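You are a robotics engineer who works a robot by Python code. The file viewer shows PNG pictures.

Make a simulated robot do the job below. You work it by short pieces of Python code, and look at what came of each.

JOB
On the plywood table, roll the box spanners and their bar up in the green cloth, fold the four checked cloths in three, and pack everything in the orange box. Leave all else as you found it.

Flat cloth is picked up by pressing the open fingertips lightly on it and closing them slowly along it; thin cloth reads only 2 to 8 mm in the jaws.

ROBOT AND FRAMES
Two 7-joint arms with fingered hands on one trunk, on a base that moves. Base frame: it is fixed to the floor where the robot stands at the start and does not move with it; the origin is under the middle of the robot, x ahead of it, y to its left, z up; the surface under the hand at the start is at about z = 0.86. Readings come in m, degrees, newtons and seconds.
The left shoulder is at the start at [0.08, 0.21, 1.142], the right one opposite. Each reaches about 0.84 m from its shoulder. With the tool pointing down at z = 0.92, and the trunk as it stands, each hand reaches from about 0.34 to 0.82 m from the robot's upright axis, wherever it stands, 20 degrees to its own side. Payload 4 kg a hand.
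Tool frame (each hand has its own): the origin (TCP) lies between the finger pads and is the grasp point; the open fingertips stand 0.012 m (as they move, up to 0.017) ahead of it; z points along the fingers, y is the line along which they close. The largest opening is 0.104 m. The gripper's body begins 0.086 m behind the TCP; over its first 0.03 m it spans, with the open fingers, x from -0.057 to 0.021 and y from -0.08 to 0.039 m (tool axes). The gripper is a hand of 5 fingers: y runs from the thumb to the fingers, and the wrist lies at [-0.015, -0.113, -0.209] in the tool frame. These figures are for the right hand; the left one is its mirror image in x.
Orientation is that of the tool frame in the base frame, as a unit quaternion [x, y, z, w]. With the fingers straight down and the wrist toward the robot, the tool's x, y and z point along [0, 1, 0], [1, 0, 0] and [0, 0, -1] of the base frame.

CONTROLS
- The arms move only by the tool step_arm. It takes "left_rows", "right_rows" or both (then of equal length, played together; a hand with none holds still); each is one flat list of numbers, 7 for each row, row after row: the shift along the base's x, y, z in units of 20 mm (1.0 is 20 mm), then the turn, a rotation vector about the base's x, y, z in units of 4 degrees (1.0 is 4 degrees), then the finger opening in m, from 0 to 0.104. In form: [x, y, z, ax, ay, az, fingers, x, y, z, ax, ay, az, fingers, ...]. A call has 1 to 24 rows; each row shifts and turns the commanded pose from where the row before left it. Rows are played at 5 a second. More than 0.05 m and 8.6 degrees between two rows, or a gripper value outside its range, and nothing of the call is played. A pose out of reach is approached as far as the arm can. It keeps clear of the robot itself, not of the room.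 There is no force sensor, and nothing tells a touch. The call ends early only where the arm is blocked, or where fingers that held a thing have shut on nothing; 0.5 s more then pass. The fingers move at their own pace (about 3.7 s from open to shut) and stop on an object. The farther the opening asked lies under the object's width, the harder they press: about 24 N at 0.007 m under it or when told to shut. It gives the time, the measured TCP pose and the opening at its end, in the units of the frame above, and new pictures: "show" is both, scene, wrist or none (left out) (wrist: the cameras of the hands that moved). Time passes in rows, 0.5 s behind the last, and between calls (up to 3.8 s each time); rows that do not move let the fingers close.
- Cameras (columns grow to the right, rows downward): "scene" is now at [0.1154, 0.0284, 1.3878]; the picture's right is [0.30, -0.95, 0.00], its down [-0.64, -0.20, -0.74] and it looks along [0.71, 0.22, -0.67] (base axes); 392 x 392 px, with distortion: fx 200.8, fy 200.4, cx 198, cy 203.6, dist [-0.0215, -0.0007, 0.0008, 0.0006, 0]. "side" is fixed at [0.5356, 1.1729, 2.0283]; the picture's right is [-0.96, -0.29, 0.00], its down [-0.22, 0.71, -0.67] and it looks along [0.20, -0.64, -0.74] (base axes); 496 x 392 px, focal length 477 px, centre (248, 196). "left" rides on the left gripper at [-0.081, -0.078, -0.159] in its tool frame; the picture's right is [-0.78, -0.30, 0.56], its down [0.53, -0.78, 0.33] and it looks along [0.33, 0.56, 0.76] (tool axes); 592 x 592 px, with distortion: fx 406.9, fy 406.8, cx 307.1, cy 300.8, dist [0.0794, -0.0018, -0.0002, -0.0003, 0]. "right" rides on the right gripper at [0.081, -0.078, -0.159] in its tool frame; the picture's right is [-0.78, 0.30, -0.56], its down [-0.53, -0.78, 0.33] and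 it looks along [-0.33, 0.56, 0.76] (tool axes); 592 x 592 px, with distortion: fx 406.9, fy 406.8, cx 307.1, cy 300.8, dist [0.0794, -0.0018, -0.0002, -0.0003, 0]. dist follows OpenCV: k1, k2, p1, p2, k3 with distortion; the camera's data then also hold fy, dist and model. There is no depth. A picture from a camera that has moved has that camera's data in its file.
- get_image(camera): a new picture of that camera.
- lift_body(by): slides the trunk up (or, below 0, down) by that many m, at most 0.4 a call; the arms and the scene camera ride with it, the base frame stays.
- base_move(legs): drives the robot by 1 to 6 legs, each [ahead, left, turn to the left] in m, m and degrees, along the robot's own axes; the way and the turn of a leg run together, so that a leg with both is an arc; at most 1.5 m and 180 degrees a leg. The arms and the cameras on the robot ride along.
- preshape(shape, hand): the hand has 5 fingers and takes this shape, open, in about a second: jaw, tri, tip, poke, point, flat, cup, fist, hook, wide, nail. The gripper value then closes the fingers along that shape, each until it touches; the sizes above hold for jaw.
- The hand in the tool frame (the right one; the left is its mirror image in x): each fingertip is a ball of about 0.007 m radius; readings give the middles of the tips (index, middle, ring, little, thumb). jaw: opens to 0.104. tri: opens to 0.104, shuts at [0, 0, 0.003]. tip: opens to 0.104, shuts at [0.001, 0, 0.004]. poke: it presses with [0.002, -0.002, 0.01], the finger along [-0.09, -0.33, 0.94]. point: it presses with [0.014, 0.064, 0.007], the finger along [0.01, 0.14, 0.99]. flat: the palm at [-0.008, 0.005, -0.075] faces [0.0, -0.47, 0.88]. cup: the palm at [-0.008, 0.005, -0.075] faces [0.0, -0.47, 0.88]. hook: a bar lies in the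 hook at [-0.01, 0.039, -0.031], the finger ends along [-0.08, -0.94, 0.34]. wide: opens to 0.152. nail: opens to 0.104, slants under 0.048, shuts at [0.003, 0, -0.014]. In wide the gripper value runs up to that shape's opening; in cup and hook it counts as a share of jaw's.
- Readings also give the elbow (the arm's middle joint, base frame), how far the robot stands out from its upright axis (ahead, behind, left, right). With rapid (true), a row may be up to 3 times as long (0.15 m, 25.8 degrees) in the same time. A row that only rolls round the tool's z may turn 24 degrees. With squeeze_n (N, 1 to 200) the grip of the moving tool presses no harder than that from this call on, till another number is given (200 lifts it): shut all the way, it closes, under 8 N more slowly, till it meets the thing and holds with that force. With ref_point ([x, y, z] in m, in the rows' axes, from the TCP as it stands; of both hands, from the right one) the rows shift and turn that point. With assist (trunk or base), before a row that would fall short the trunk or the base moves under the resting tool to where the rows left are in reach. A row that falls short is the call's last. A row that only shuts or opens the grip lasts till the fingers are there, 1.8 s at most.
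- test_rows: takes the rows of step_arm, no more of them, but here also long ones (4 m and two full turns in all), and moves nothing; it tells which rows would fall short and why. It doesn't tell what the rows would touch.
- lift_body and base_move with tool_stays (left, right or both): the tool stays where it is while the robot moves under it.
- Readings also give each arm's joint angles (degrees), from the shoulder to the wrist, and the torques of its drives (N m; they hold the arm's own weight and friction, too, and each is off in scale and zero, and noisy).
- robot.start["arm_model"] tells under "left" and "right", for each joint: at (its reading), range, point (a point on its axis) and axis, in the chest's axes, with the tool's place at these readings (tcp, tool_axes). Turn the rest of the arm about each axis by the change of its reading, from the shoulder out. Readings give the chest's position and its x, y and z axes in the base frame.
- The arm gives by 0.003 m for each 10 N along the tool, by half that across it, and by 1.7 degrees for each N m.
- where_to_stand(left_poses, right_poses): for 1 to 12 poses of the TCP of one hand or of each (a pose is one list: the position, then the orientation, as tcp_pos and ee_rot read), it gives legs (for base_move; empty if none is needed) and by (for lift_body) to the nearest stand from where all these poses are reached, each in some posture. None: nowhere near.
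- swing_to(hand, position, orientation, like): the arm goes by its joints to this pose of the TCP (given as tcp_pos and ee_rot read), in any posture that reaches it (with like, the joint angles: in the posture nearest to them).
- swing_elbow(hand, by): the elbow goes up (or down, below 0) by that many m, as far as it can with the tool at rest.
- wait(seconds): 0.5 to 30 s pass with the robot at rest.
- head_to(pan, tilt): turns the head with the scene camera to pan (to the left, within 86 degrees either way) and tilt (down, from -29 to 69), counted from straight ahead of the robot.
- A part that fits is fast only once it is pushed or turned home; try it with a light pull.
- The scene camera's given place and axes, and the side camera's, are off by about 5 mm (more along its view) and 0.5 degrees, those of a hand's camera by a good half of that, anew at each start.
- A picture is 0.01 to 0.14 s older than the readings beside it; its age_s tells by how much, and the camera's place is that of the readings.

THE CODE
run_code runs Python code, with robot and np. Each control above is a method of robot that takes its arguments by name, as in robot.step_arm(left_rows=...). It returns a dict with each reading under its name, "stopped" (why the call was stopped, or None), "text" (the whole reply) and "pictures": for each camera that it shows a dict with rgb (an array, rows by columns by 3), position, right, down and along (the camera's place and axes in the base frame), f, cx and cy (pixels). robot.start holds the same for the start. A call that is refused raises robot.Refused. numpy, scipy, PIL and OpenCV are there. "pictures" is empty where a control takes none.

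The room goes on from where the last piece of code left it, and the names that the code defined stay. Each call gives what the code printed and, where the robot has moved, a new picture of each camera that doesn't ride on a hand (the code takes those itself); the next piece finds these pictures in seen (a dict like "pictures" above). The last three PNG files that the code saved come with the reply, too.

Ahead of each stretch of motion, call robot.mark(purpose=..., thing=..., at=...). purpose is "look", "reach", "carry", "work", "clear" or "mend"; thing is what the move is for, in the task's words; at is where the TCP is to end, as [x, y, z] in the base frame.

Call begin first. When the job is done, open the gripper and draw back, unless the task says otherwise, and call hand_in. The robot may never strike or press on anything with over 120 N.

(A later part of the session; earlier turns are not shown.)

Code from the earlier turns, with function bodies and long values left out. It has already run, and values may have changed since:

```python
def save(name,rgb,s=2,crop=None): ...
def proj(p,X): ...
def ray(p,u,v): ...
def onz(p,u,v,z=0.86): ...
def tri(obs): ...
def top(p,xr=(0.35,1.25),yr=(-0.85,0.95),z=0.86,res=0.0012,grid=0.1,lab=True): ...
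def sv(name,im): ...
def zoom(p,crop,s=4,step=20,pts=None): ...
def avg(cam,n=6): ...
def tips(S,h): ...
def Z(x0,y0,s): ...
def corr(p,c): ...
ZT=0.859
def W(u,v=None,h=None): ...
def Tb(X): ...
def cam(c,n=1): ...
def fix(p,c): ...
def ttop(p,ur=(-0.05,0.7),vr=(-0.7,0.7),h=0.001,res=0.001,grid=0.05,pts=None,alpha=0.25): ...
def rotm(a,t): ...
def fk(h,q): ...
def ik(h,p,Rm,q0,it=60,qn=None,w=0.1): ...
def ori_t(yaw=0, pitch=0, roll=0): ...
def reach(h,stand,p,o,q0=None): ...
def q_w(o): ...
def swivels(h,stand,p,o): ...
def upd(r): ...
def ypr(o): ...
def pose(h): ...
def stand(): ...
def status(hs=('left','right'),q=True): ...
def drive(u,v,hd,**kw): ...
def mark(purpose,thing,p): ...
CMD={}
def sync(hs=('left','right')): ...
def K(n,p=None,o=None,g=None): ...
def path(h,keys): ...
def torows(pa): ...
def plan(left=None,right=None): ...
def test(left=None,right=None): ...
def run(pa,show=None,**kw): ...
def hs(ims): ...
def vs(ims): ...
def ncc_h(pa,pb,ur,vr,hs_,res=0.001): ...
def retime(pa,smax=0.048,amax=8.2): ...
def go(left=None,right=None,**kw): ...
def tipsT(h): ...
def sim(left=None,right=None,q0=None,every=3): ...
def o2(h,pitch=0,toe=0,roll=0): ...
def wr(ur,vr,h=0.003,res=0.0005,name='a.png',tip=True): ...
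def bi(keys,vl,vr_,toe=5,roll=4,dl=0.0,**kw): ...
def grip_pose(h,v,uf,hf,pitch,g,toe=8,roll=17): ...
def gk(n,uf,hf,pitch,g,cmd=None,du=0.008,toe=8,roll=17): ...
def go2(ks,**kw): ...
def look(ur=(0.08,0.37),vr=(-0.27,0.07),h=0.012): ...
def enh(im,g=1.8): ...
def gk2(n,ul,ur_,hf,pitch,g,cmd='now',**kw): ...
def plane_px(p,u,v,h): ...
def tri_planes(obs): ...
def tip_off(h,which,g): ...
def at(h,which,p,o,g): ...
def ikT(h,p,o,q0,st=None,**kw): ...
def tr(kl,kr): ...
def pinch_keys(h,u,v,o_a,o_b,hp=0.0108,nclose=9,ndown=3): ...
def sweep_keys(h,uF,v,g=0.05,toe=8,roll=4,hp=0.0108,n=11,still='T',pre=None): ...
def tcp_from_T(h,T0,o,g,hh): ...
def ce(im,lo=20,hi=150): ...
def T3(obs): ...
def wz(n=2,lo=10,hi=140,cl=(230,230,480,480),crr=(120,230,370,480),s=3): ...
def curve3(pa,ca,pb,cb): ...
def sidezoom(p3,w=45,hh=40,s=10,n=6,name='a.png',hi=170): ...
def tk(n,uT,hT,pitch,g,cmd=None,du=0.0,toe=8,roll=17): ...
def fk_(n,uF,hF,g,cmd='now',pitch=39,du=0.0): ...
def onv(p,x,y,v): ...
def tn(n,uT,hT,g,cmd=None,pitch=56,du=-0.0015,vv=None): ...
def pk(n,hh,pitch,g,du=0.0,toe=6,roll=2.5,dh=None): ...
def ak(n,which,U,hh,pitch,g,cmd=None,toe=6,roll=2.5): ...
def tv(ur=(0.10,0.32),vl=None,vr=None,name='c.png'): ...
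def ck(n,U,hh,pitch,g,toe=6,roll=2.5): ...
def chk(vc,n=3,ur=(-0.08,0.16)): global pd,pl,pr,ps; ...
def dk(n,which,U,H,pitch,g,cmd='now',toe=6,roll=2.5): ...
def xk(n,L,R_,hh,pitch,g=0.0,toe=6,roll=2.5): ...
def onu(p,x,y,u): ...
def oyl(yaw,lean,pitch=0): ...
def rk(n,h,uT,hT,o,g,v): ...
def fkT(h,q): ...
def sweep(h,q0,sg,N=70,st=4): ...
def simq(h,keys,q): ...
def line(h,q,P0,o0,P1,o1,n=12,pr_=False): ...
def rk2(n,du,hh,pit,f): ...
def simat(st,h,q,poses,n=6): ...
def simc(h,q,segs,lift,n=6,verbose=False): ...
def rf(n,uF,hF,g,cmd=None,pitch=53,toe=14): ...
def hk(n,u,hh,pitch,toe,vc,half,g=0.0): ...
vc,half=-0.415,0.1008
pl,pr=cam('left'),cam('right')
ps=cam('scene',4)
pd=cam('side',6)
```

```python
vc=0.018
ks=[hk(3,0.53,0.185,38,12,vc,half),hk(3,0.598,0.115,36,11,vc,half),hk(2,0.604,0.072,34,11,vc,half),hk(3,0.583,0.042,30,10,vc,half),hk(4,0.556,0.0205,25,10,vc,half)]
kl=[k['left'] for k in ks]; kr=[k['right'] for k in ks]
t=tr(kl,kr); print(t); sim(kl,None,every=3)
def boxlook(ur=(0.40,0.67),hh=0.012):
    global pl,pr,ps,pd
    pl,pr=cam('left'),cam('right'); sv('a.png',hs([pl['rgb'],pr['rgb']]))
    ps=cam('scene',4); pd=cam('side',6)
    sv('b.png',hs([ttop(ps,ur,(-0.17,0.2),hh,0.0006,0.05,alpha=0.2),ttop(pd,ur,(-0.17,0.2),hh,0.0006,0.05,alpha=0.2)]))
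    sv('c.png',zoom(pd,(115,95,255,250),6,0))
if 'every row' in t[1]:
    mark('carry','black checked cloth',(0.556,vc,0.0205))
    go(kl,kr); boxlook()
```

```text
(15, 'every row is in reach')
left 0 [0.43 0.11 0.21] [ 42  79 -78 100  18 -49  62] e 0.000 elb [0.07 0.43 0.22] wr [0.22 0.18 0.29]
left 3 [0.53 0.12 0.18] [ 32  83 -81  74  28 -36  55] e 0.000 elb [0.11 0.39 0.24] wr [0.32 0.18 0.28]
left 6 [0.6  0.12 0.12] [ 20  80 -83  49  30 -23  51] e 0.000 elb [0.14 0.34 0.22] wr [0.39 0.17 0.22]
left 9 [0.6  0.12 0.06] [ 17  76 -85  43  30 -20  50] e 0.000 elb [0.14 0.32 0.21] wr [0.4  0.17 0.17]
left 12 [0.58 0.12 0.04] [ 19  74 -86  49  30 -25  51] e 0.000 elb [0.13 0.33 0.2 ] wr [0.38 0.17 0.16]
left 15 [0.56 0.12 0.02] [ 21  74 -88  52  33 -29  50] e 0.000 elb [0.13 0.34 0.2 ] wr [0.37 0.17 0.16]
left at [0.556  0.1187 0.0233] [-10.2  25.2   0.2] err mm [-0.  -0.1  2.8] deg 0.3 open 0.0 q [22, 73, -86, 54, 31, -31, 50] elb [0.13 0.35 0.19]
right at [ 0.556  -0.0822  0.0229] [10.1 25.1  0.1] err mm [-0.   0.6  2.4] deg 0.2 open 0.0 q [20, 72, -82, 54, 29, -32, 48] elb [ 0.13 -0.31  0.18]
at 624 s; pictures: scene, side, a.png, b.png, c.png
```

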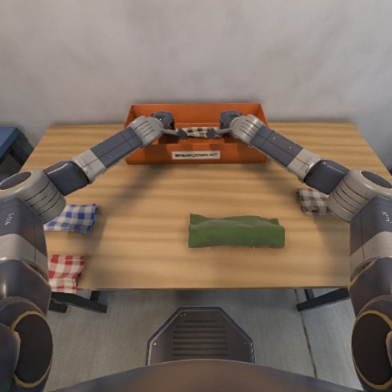

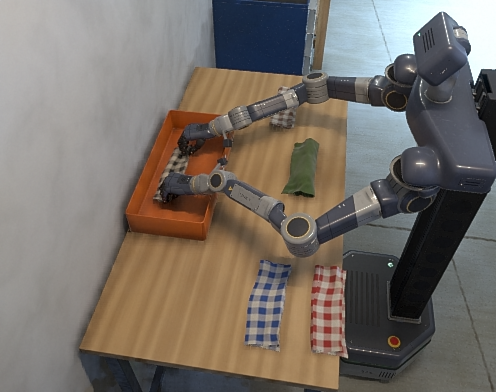

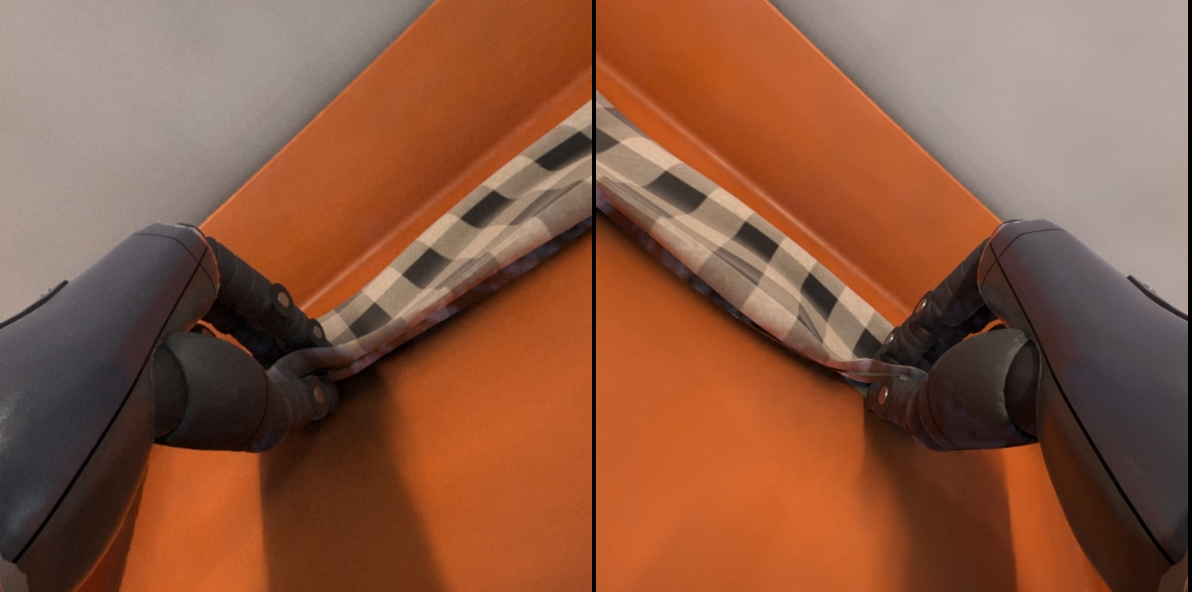

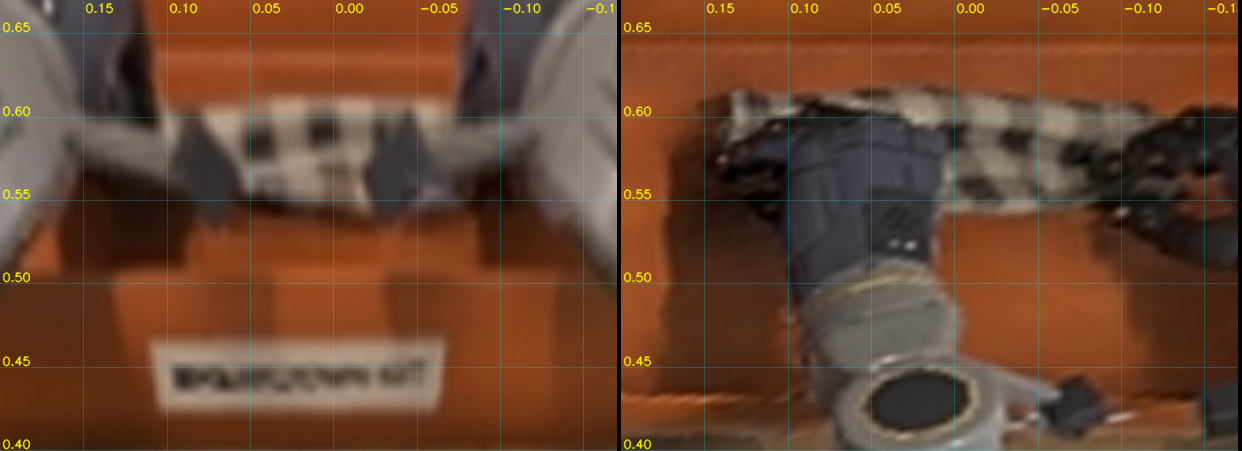

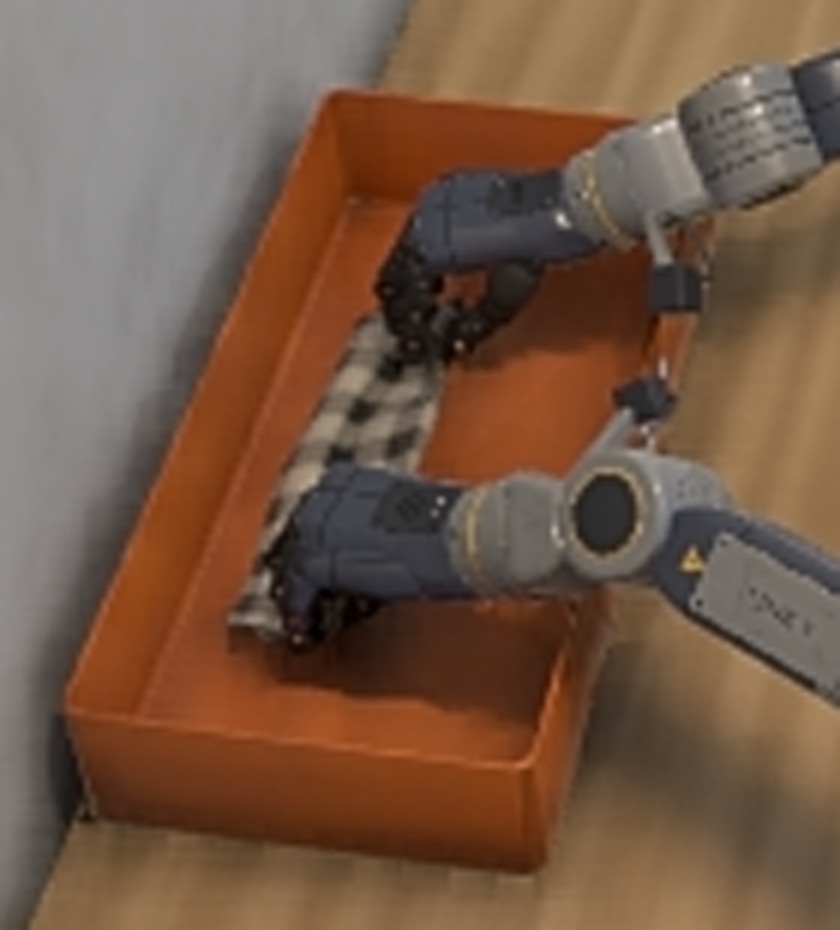

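```python
def fk2(n,uF,hF,pitch,toe,vc,half,g,cmd=None):
    out={}
    for h,s in (('left',1),('right',-1)):
        o=(-s*toe,pitch,0); p=at(h,'F',(uF,0,hF),o,g); p[1]=vc+s*half
        out[h]=K(n,p,o,(g,) if cmd is None else cmd)
    return out
mark('clear','black checked cloth',(0.525,vc,0.075))
go2([fk2(3,0.563,0.0325,23,10,vc,half,0.018),fk2(2,0.553,0.035,21,10,vc,half,0.024),hk(3,0.522,0.078,18,9,vc,half,0.026)])
boxlook()
```

```text
left at [0.5218 0.118  0.0783] [-9.1 18.2 -0. ] err mm [-0.2 -0.8  0.3] deg 0.2 open 0.0267 q [25, 82, -85, 64, 46, -45, 44] elb [0.13 0.36 0.24]
right at [ 0.5218 -0.0833  0.0778] [ 9.  18.1 -0. ] err mm [-0.2 -0.5 -0.2] deg 0.1 open 0.0275 q [23, 81, -83, 64, 43, -47, 44] elb [ 0.13 -0.33  0.23]
at 626 s; pictures: scene, side, a.png, b.png, c.png
```

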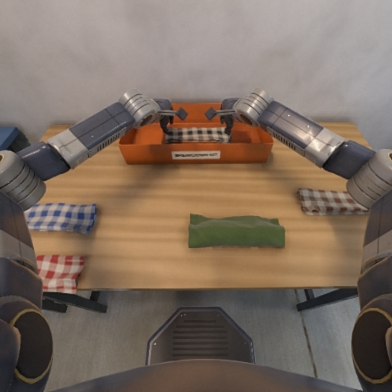

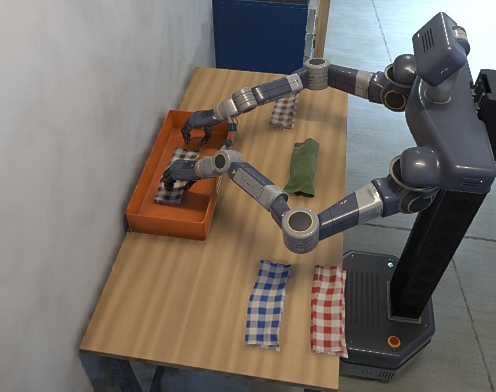

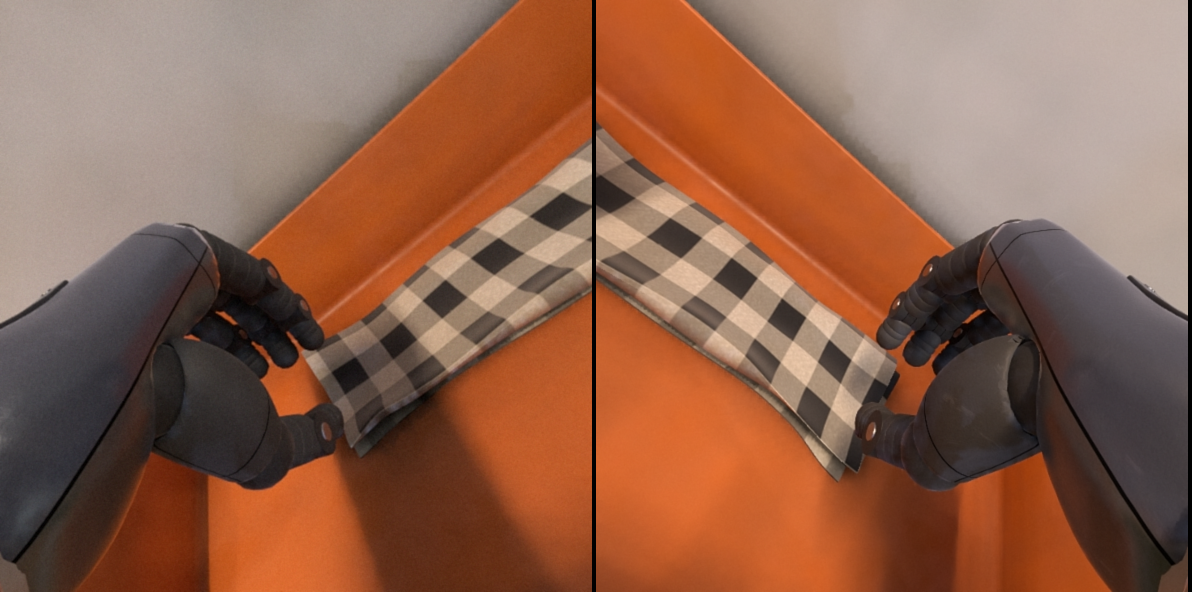

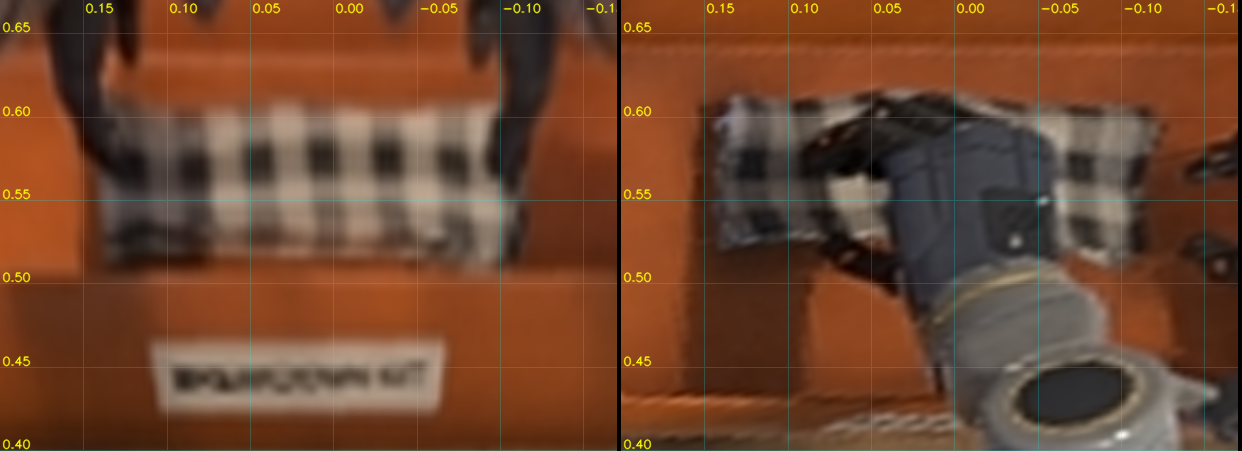

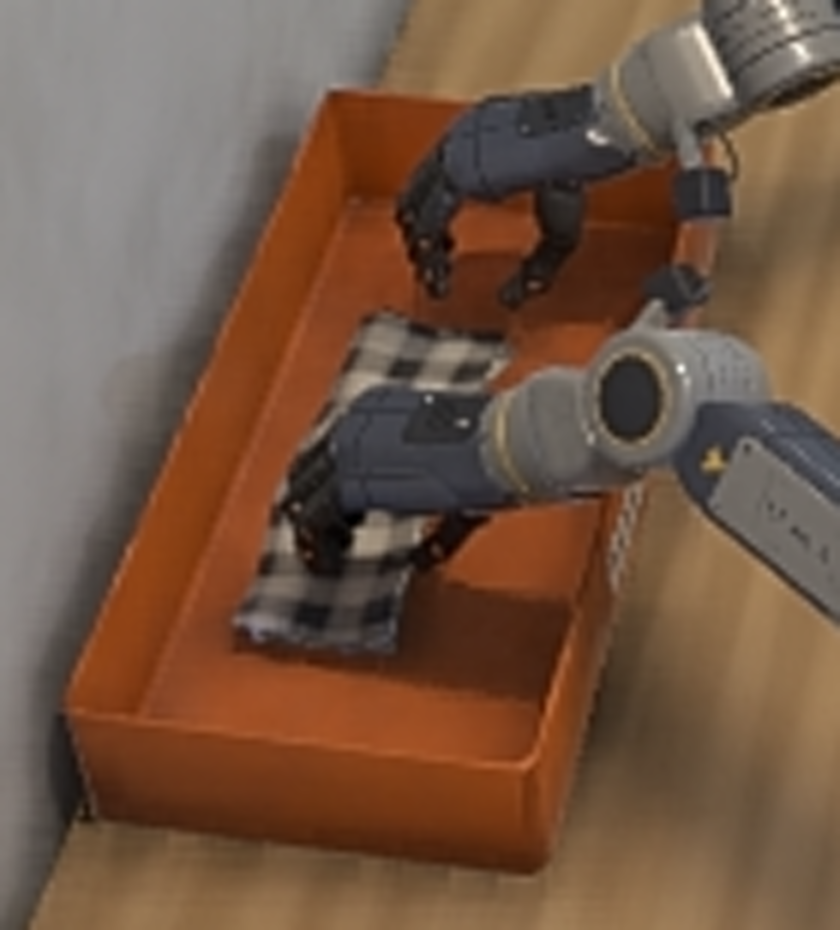

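```python
mark('reach','brown checked cloth',(0.215,-0.42,0.14))
go2([hk(3,0.535,0.14,22,10,vc,0.099,0.03)])
r=drive(-0.535,-0.426,0.0); sync()
for h in CMD: CMD[h][6]=0.03
status()
pl,pr=cam('left',2),cam('right',2); ps=cam('scene',4); pd=cam('side',6)
sv('a.png',hs([pl['rgb'],pr['rgb']]))
sv('b.png',hs([ttop(ps,(0.15,0.33),(-0.59,-0.25),0.004,0.0005,0.02,alpha=0.2),ttop(pd,(0.15,0.33),(-0.59,-0.25),0.004,0.0005,0.02,alpha=0.2)]))
sv('c.png',zoom(pd,(115,95,255,250),6,0))
```

```text
left at [0.5356 0.1164 0.1398] [-10.2  22.1   0.2] err mm [ 0.6 -0.6 -0.2] deg 0.2 open 0.0302 q [25, 88, -83, 64, 49, -45, 42] elb [0.13 0.36 0.26]
right at [ 0.536  -0.0807  0.1401] [10.  21.7 -0.2] err mm [1.  0.3 0.1] deg 0.4 open 0.0307 q [22, 86, -80, 62, 47, -48, 41] elb [ 0.14 -0.33  0.25]
left [ 0.2157 -0.3284  0.1398] [-10.2  22.1   0.2] open 0.0302 elb [-0.19 -0.08  0.26] ('q', [24.7, 87.4, -82.6, 63.6, 49.0, -45.3, 41.9], 'tq', [-0.2, 15.64, 5.23, 1.2, -0.46, 1.02, -0.08])
right [ 0.2163 -0.5262  0.1398] [10.  22.1  0.1] open 0.0307 elb [-0.18 -0.78  0.25] ('q', [22.5, 85.7, -79.6, 62.8, 46.4, -47.2, 41.4], 'tq', [-0.85, 15.48, 5.7, 1.62, -0.77, 0.99, -0.15])
t 630.6 stand [-0.533 -0.436  0.    -0.004] stopped None
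at 631 s; pictures: scene, side, a.png, b.png, c.png
```

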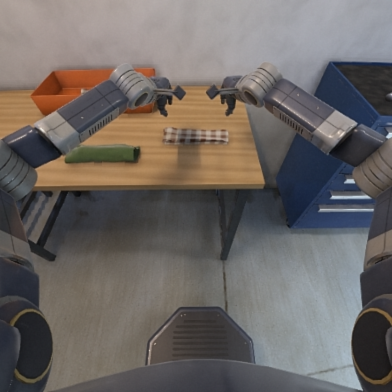

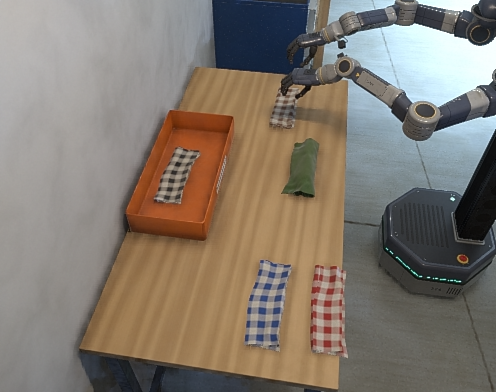

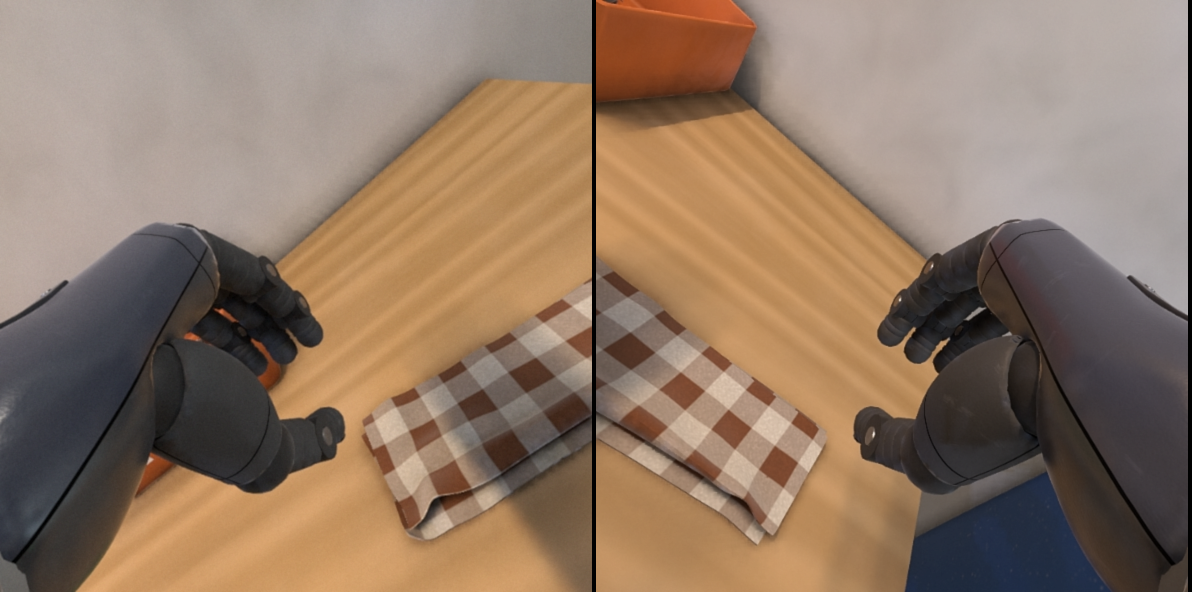

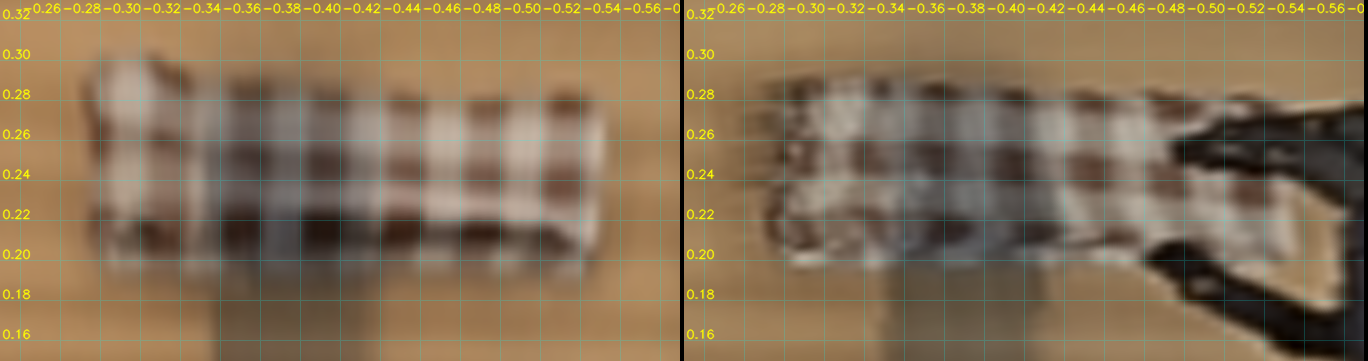

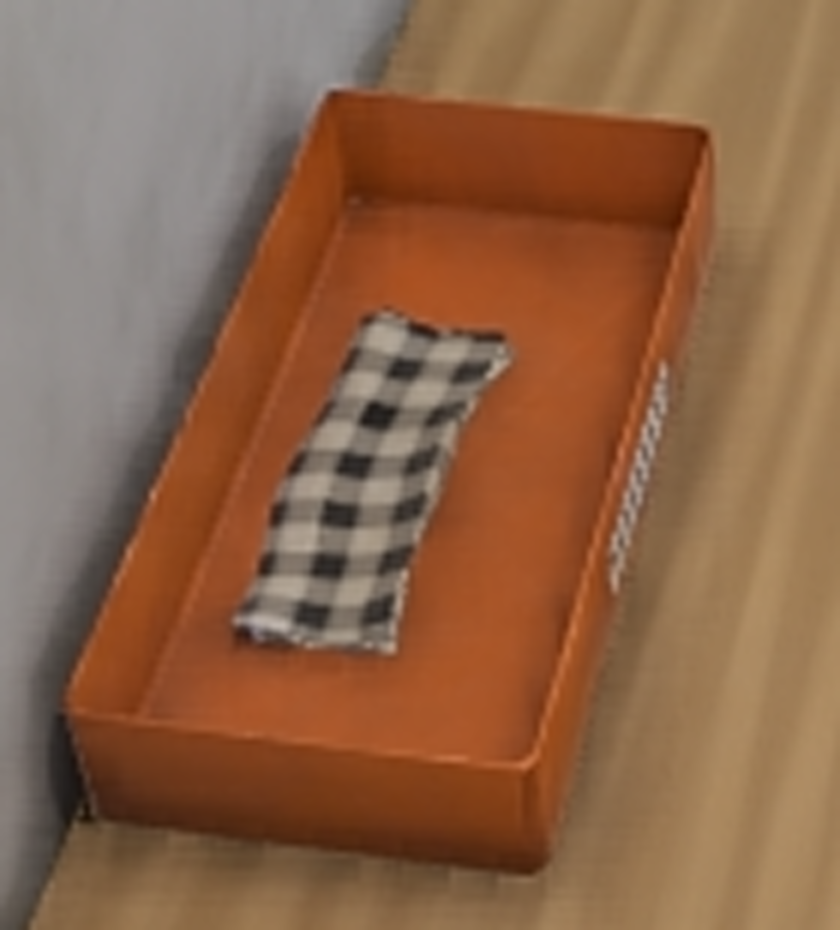

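```python
def tk2(n,uT,hT,pitch,toe,VV,g,cmd=None):
    out={}
    for h,s in (('left',1),('right',-1)):
        o=(-s*toe,pitch,0); p=at(h,'T',(uT[h] if isinstance(uT,dict) else uT,VV[h],hT[h] if isinstance(hT,dict) else hT),o,g)
        out[h]=K(n,p,o,(g,) if cmd is None else cmd)
    return out
VT={'left':-0.324,'right':-0.516}
mark('reach','brown checked cloth',(0.25,-0.42,0.025))
go2([tk2(5,0.231,0.026,22,10,VT,0.04),tk2(3,0.232,0.0125,22,10,VT,0.04)])
print(tipsT('left')[[0,1,4]].round(4),tipsT('right')[[0,1,4]].round(4))
pl,pr=wz(2,10,220,cl=(230,280,470,520),crr=(120,280,360,520))
```

```text
left at [ 0.2554 -0.3283  0.0252] [-10.1  22.3   0.2] err mm [-0.1 -0.1 -0.2] deg 0.3 open 0.04 q [17, 77, -86, 46, 44, -30, 40] elb [-0.18 -0.12  0.21]
right at [ 0.2556 -0.5119  0.0257] [10.  22.1  0.1] err mm [ 0.  -0.1  0.3] deg 0.1 open 0.0403 q [13, 76, -83, 44, 40, -32, 42] elb [-0.17 -0.73  0.2 ]
[[ 0.2805 -0.3379  0.0317]
 [ 0.2829 -0.3222  0.0317]
 [ 0.2316 -0.3244  0.0115]] [[ 0.2803 -0.5017  0.032 ]
 [ 0.2834 -0.5181  0.0321]
 [ 0.231  -0.5162  0.0127]]
at 633 s; pictures: scene, side, a.png, b.png
```

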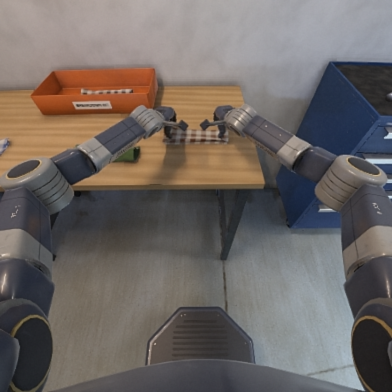

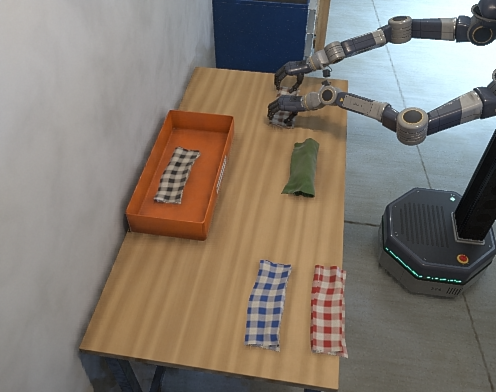

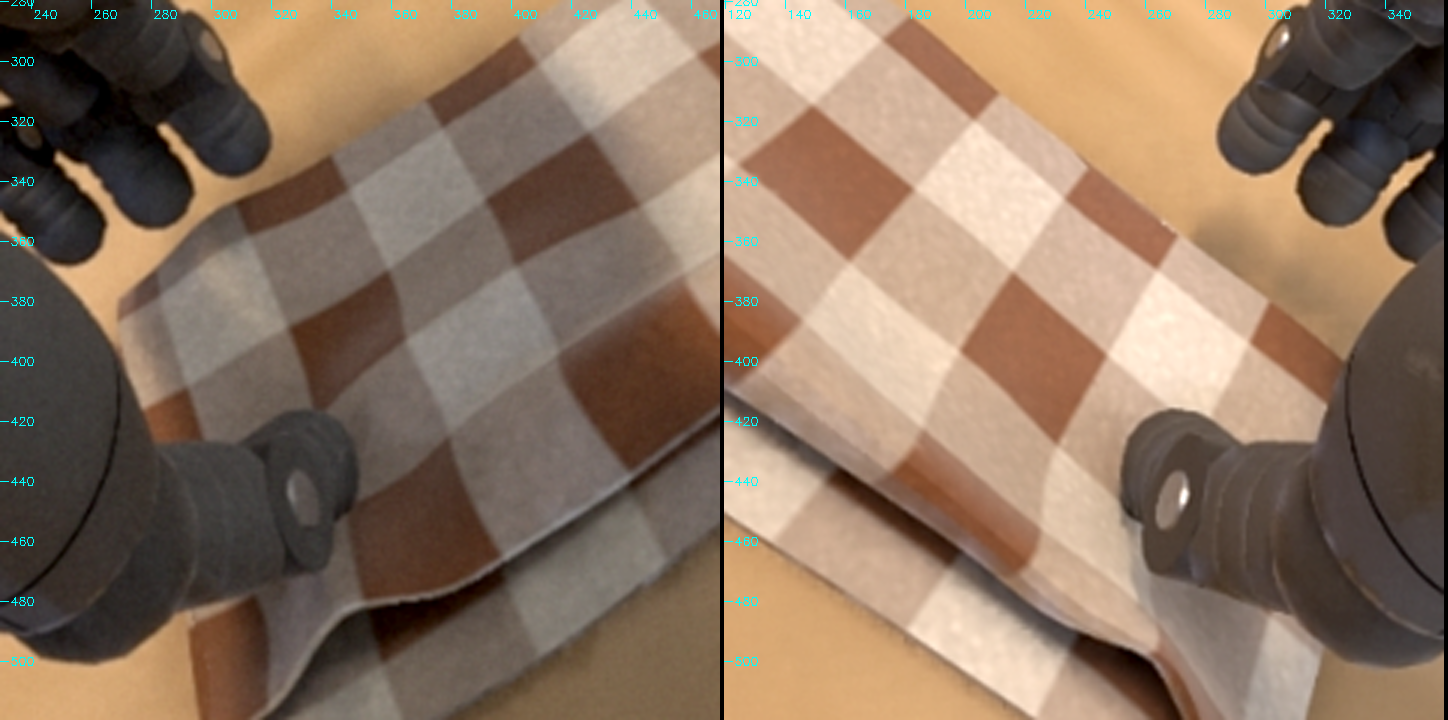

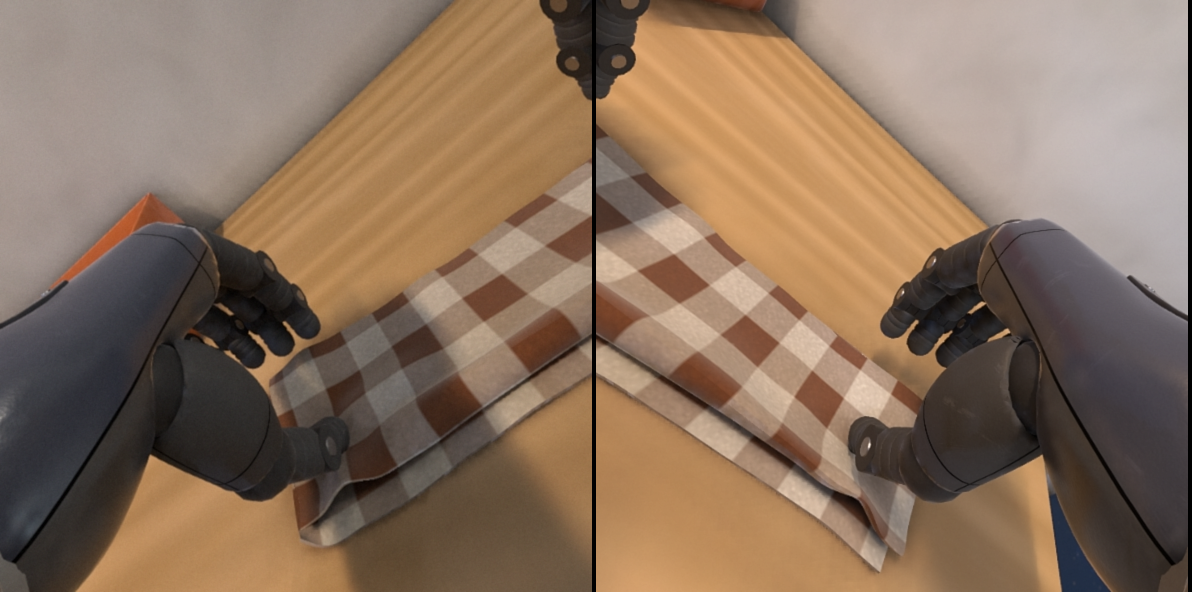

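```python
mark('carry','brown checked cloth',(0.07,-0.42,0.03))
go2([tk2(1,0.232,{'left':0.0112,'right':0.0105},22,10,VT,0.04),tk2(5,0.172,{'left':0.0110,'right':0.0103},24,10,VT,0.046)])
print(tipsT('left')[[0,1,4]].round(4),tipsT('right')[[0,1,4]].round(4))
pl,pr=cam('left'),cam('right'); sv('b.png',hs([pl['rgb'],pr['rgb']]))
```

```text
left at [ 0.1972 -0.328   0.0273] [-10.   24.4   0.1] err mm [-0.6  0.5  1.4] deg 0.4 open 0.046 q [28, 72, -86, 67, 26, -38, 54] elb [-0.21 -0.07  0.19]
right at [ 0.1971 -0.5112  0.0271] [10.  23.9  0.1] err mm [-0.6  0.3  1.9] deg 0.2 open 0.0465 q [23, 71, -84, 66, 25, -40, 55] elb [-0.2  -0.77  0.18]
[[ 0.2246 -0.339   0.0351]
 [ 0.2279 -0.3223  0.0363]
 [ 0.1715 -0.3238  0.0115]] [[ 0.2242 -0.5005  0.0359]
 [ 0.2276 -0.5169  0.0358]
 [ 0.1708 -0.5164  0.0113]]
at 634 s; pictures: scene, side, b.png
```

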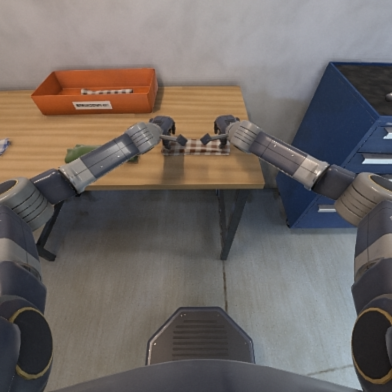

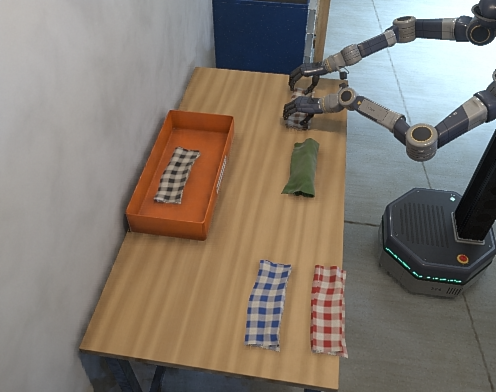

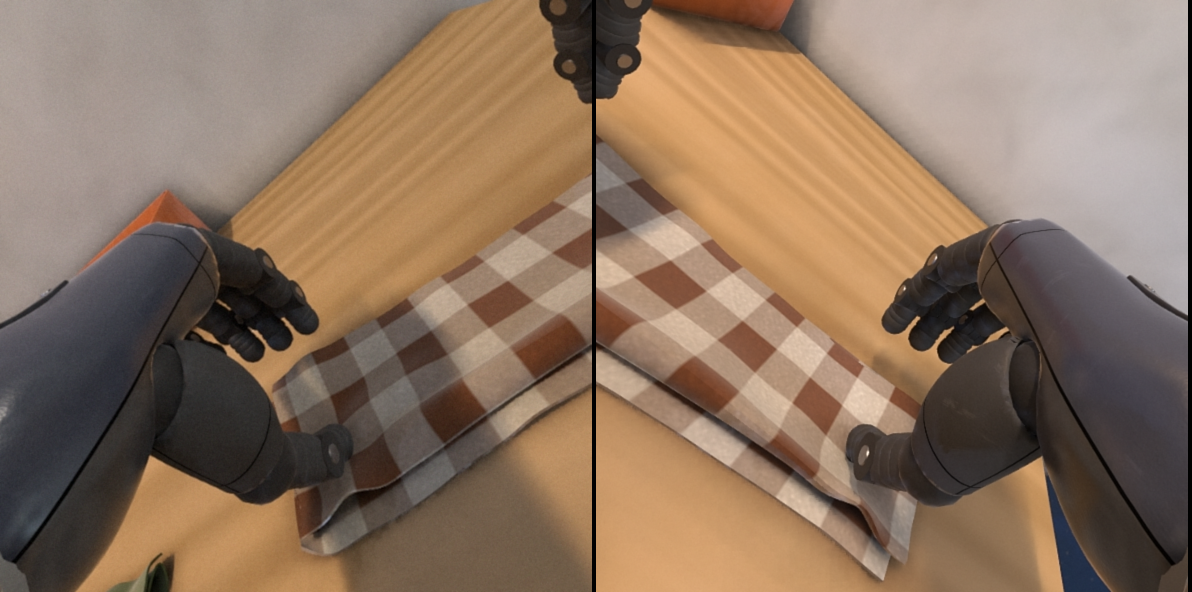

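```python
VN={'left':-0.322,'right':-0.518}
ks=[tk2(8,0.038,{'left':0.0108,'right':0.0104},28,11,VT,0.066),tk2(2,0.033,0.027,29,11,VT,0.066),tk2(3,-0.016,0.022,34,12,{'left':-0.318,'right':-0.522},0.066),rf(5,0.031,0.026,0.066)]
kl=[k['left'] for k in ks]; kr=[k['right'] for k in ks]
pa=retime(plan(kl,kr))
for x in pa['left'][8:]:
    o=ori_t(*x[3:6]); print((x[:3]+o.apply(tip_off('left','T',x[6])))[[0,2]].round(3),(x[:3]+o.apply(tip_off('left','F',x[6])))[[0,2]].round(3))
sim(kl,kr,every=6); print(tr(kl,kr))
```

```text
[0.038 0.011] [0.108 0.048]
[0.036 0.019] [0.105 0.057]
[0.033 0.027] [0.102 0.065]
[0.018 0.026] [0.087 0.065]
[-0.002  0.024] [0.065 0.066]
[-0.016  0.022] [0.049 0.066]
[-0.017  0.013] [0.045 0.061]
[-0.018 -0.001] [0.041 0.052]
[-0.017 -0.017] [0.036 0.041]
[-0.017 -0.03 ] [0.033 0.031]
[-0.016 -0.037] [0.031 0.026]
left 0 [ 0.2  -0.33  0.03] [ 27  72 -87  65  29 -36  53] e 0.000 elb [-0.21 -0.08  0.19] wr [ 0.01 -0.28  0.17]
left 6 [ 0.1  -0.33  0.03] [ 41  64 -90  93  13 -48  61] e 0.000 elb [-0.27 -0.03  0.15] wr [-0.09 -0.28  0.17]
left 12 [ 0.03 -0.33  0.05] [ 53  58 -95 110   1 -52  63] e 0.000 elb [-0.32 -0.01  0.12] wr [-0.17 -0.27  0.17]
left 18 [ 0.   -0.32 -0.  ] [  96   23 -120  103  -65  -12   84] e 0.000 elb [-0.49 -0.11  0.01] wr [-0.22 -0.24  0.03]
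right 0 [ 0.2  -0.51  0.03] [ 21  71 -84  63  25 -39  55] e 0.000 elb [-0.2  -0.77  0.18] wr [ 0.01 -0.56  0.17]
right 6 [ 0.1  -0.51  0.03] [ 35  63 -88  91  10 -52  63] e 0.000 elb [-0.25 -0.82  0.14] wr [-0.09 -0.56  0.16]
right 12 [ 0.03 -0.51  0.05] [ 45  57 -94 109  -2 -58  66] e 0.000 elb [-0.29 -0.84  0.12] wr [-0.17 -0.57  0.17]
right 18 [ 0.   -0.52 -0.  ] [  75   31 -117  102  -66  -30   95] e 0.000 elb [-0.43 -0.81  0.03] wr [-0.22 -0.6   0.03]
(18, 'every row is in reach')
at 634 s; pictures: scene, side
```

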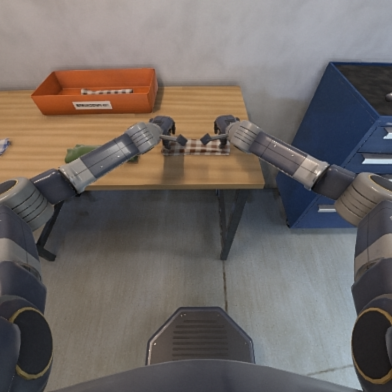

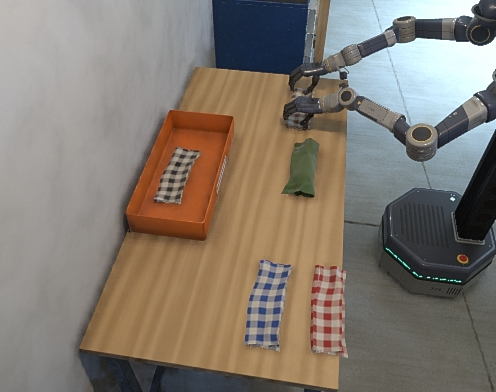

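```python
VT2={'left':-0.336,'right':-0.528}
ks=[tk2(8,0.038,{'left':0.0108,'right':0.0104},28,11,VT2,0.066),tk2(2,0.033,0.027,29,11,VT2,0.066),tk2(3,-0.016,0.024,34,12,{'left':-0.33,'right':-0.534},0.066)]
go2(ks)
pl,pr=cam('left',2),cam('right',2); ps=cam('scene',4)
sv('a.png',hs([pl['rgb'],pr['rgb']]))
sv('c.png',hs([ttop(pl,(-0.04,0.13),(-0.47,-0.27),0.002,0.0003,0.02,alpha=0.2),ttop(pr,(-0.04,0.13),(-0.59,-0.39),0.002,0.0003,0.02,alpha=0.2)]))
sv('b.png',ttop(ps,(-0.04,0.13),(-0.6,-0.26),0.003,0.0004,0.02,alpha=0.2))
```

```text
left at [ 0.0138 -0.3367  0.0493] [-11.6  33.9  -0.2] err mm [-1.  -0.1  0.4] deg 0.3 open 0.0643 q [54, 56, -98, 114, -5, -55, 66] elb [-0.32 -0.01  0.11]
right at [ 0.014  -0.5278  0.0496] [12.3 34.1 -0.2] err mm [-0.8 -0.3  0.7] deg 0.2 open 0.0655 q [53, 55, -98, 114, -6, -55, 65] elb [-0.32 -0.85  0.11]
at 637 s; pictures: scene, side, a.png, c.png, b.png
```

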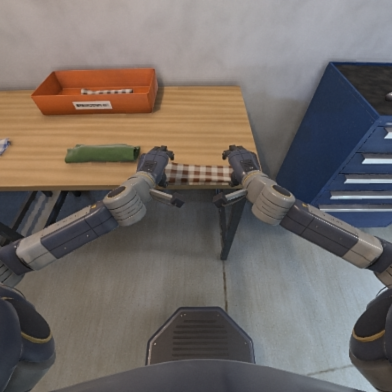

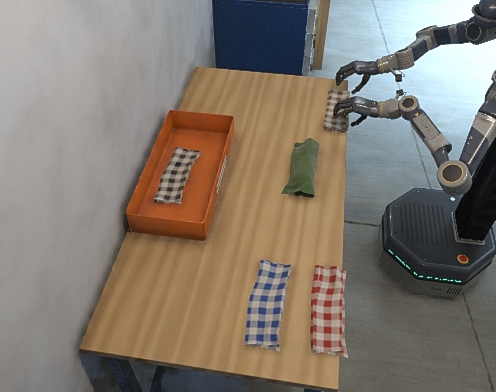

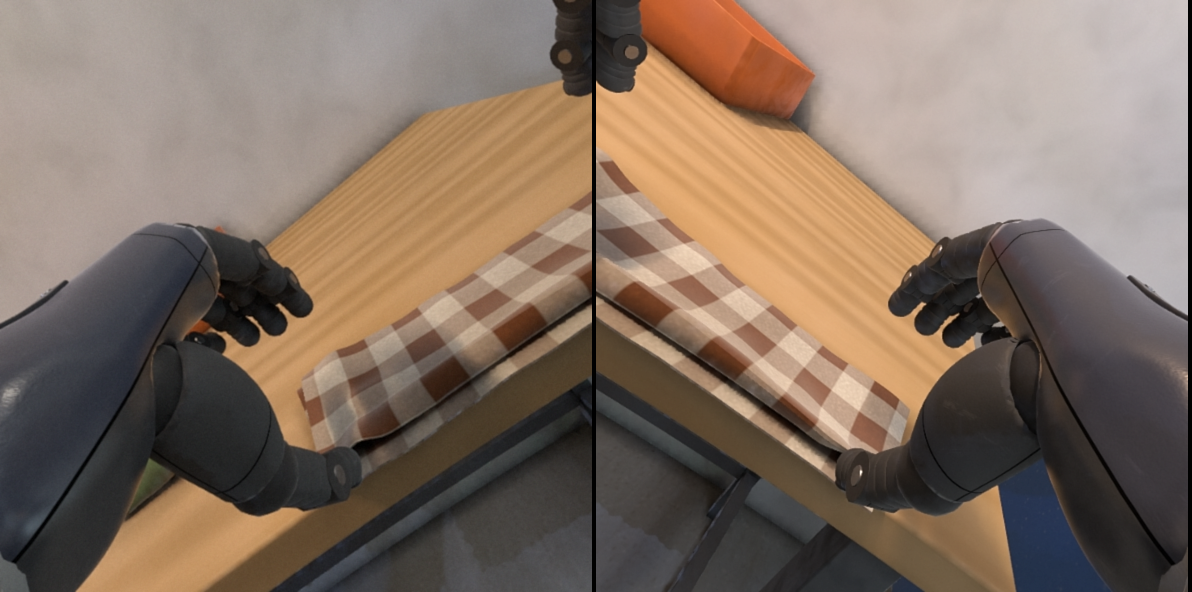

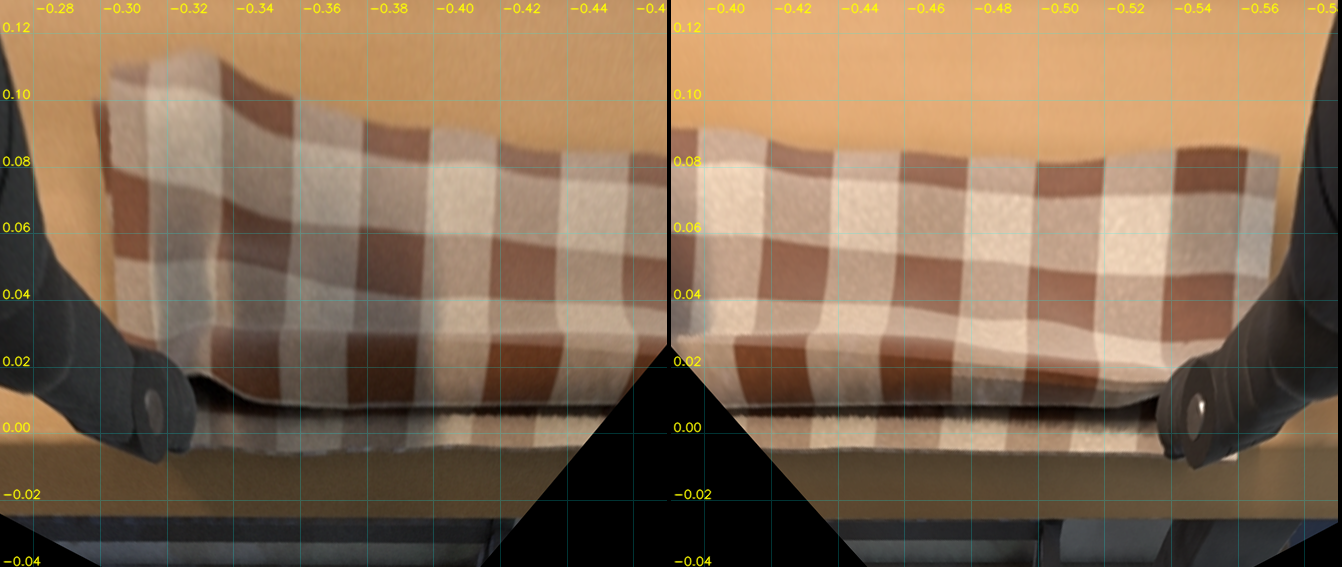

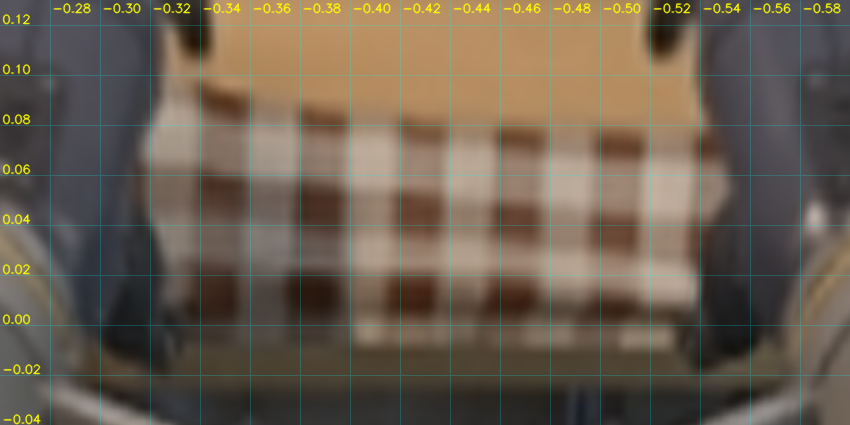

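```python
VN={'left':-0.334,'right':-0.531}
mark('reach','brown checked cloth',(0.0,-0.432,-0.019))
go2([rf(5,0.026,0.024,0.066),rf(3,0.025,0.0108,0.066),rf(3,0.011,0.0108,0.066)])
pl,pr=cam('left'),cam('right'); sv('c.png',hs([pl['rgb'][200:520,150:500],pr['rgb'][200:520,90:440]]))
mark('work','brown checked cloth',(-0.009,-0.432,0.009))
go2([rf(6,0.005,0.0112,0.034),rf(6,-0.002,0.0118,0.002),rf(2,-0.002,0.0125,0.001,cmd=0.0)],squeeze_n=14)
pl,pr=wz(2,10,200,cl=(200,260,420,460),crr=(170,260,390,460))
```

```text
left at [-0.0164 -0.3275 -0.0185] [-14.   53.2   0.2] err mm [-1.1 -0.1  0.4] deg 0.3 open 0.065 q [89, 32, -128, 104, -77, -28, 104] elb [-0.47 -0.06  0.03]
right at [-0.0161 -0.5377 -0.0189] [14.4 52.9 -0.2] err mm [-0.8 -0.1 -0. ] deg 0.3 open 0.066 q [88, 32, -127, 104, -76, -27, 103] elb [-0.46 -0.81  0.03]
left at [-0.011  -0.3329  0.0112] [-14.3  53.3   0.4] err mm [-1.7 -0.7  2.4] deg 0.4 open 0.0 q [84, 32, -122, 108, -65, -28, 92] elb [-0.45 -0.05  0.03]
right at [-0.0104 -0.5326  0.01  ] [14.7 53.  -0.4] err mm [-1.1  0.2  1.2] deg 0.4 open 0.0 q [84, 32, -122, 108, -64, -28, 91] elb [-0.45 -0.82  0.03]
at 644 s; pictures: scene, side, c.png, a.png, b.png
```

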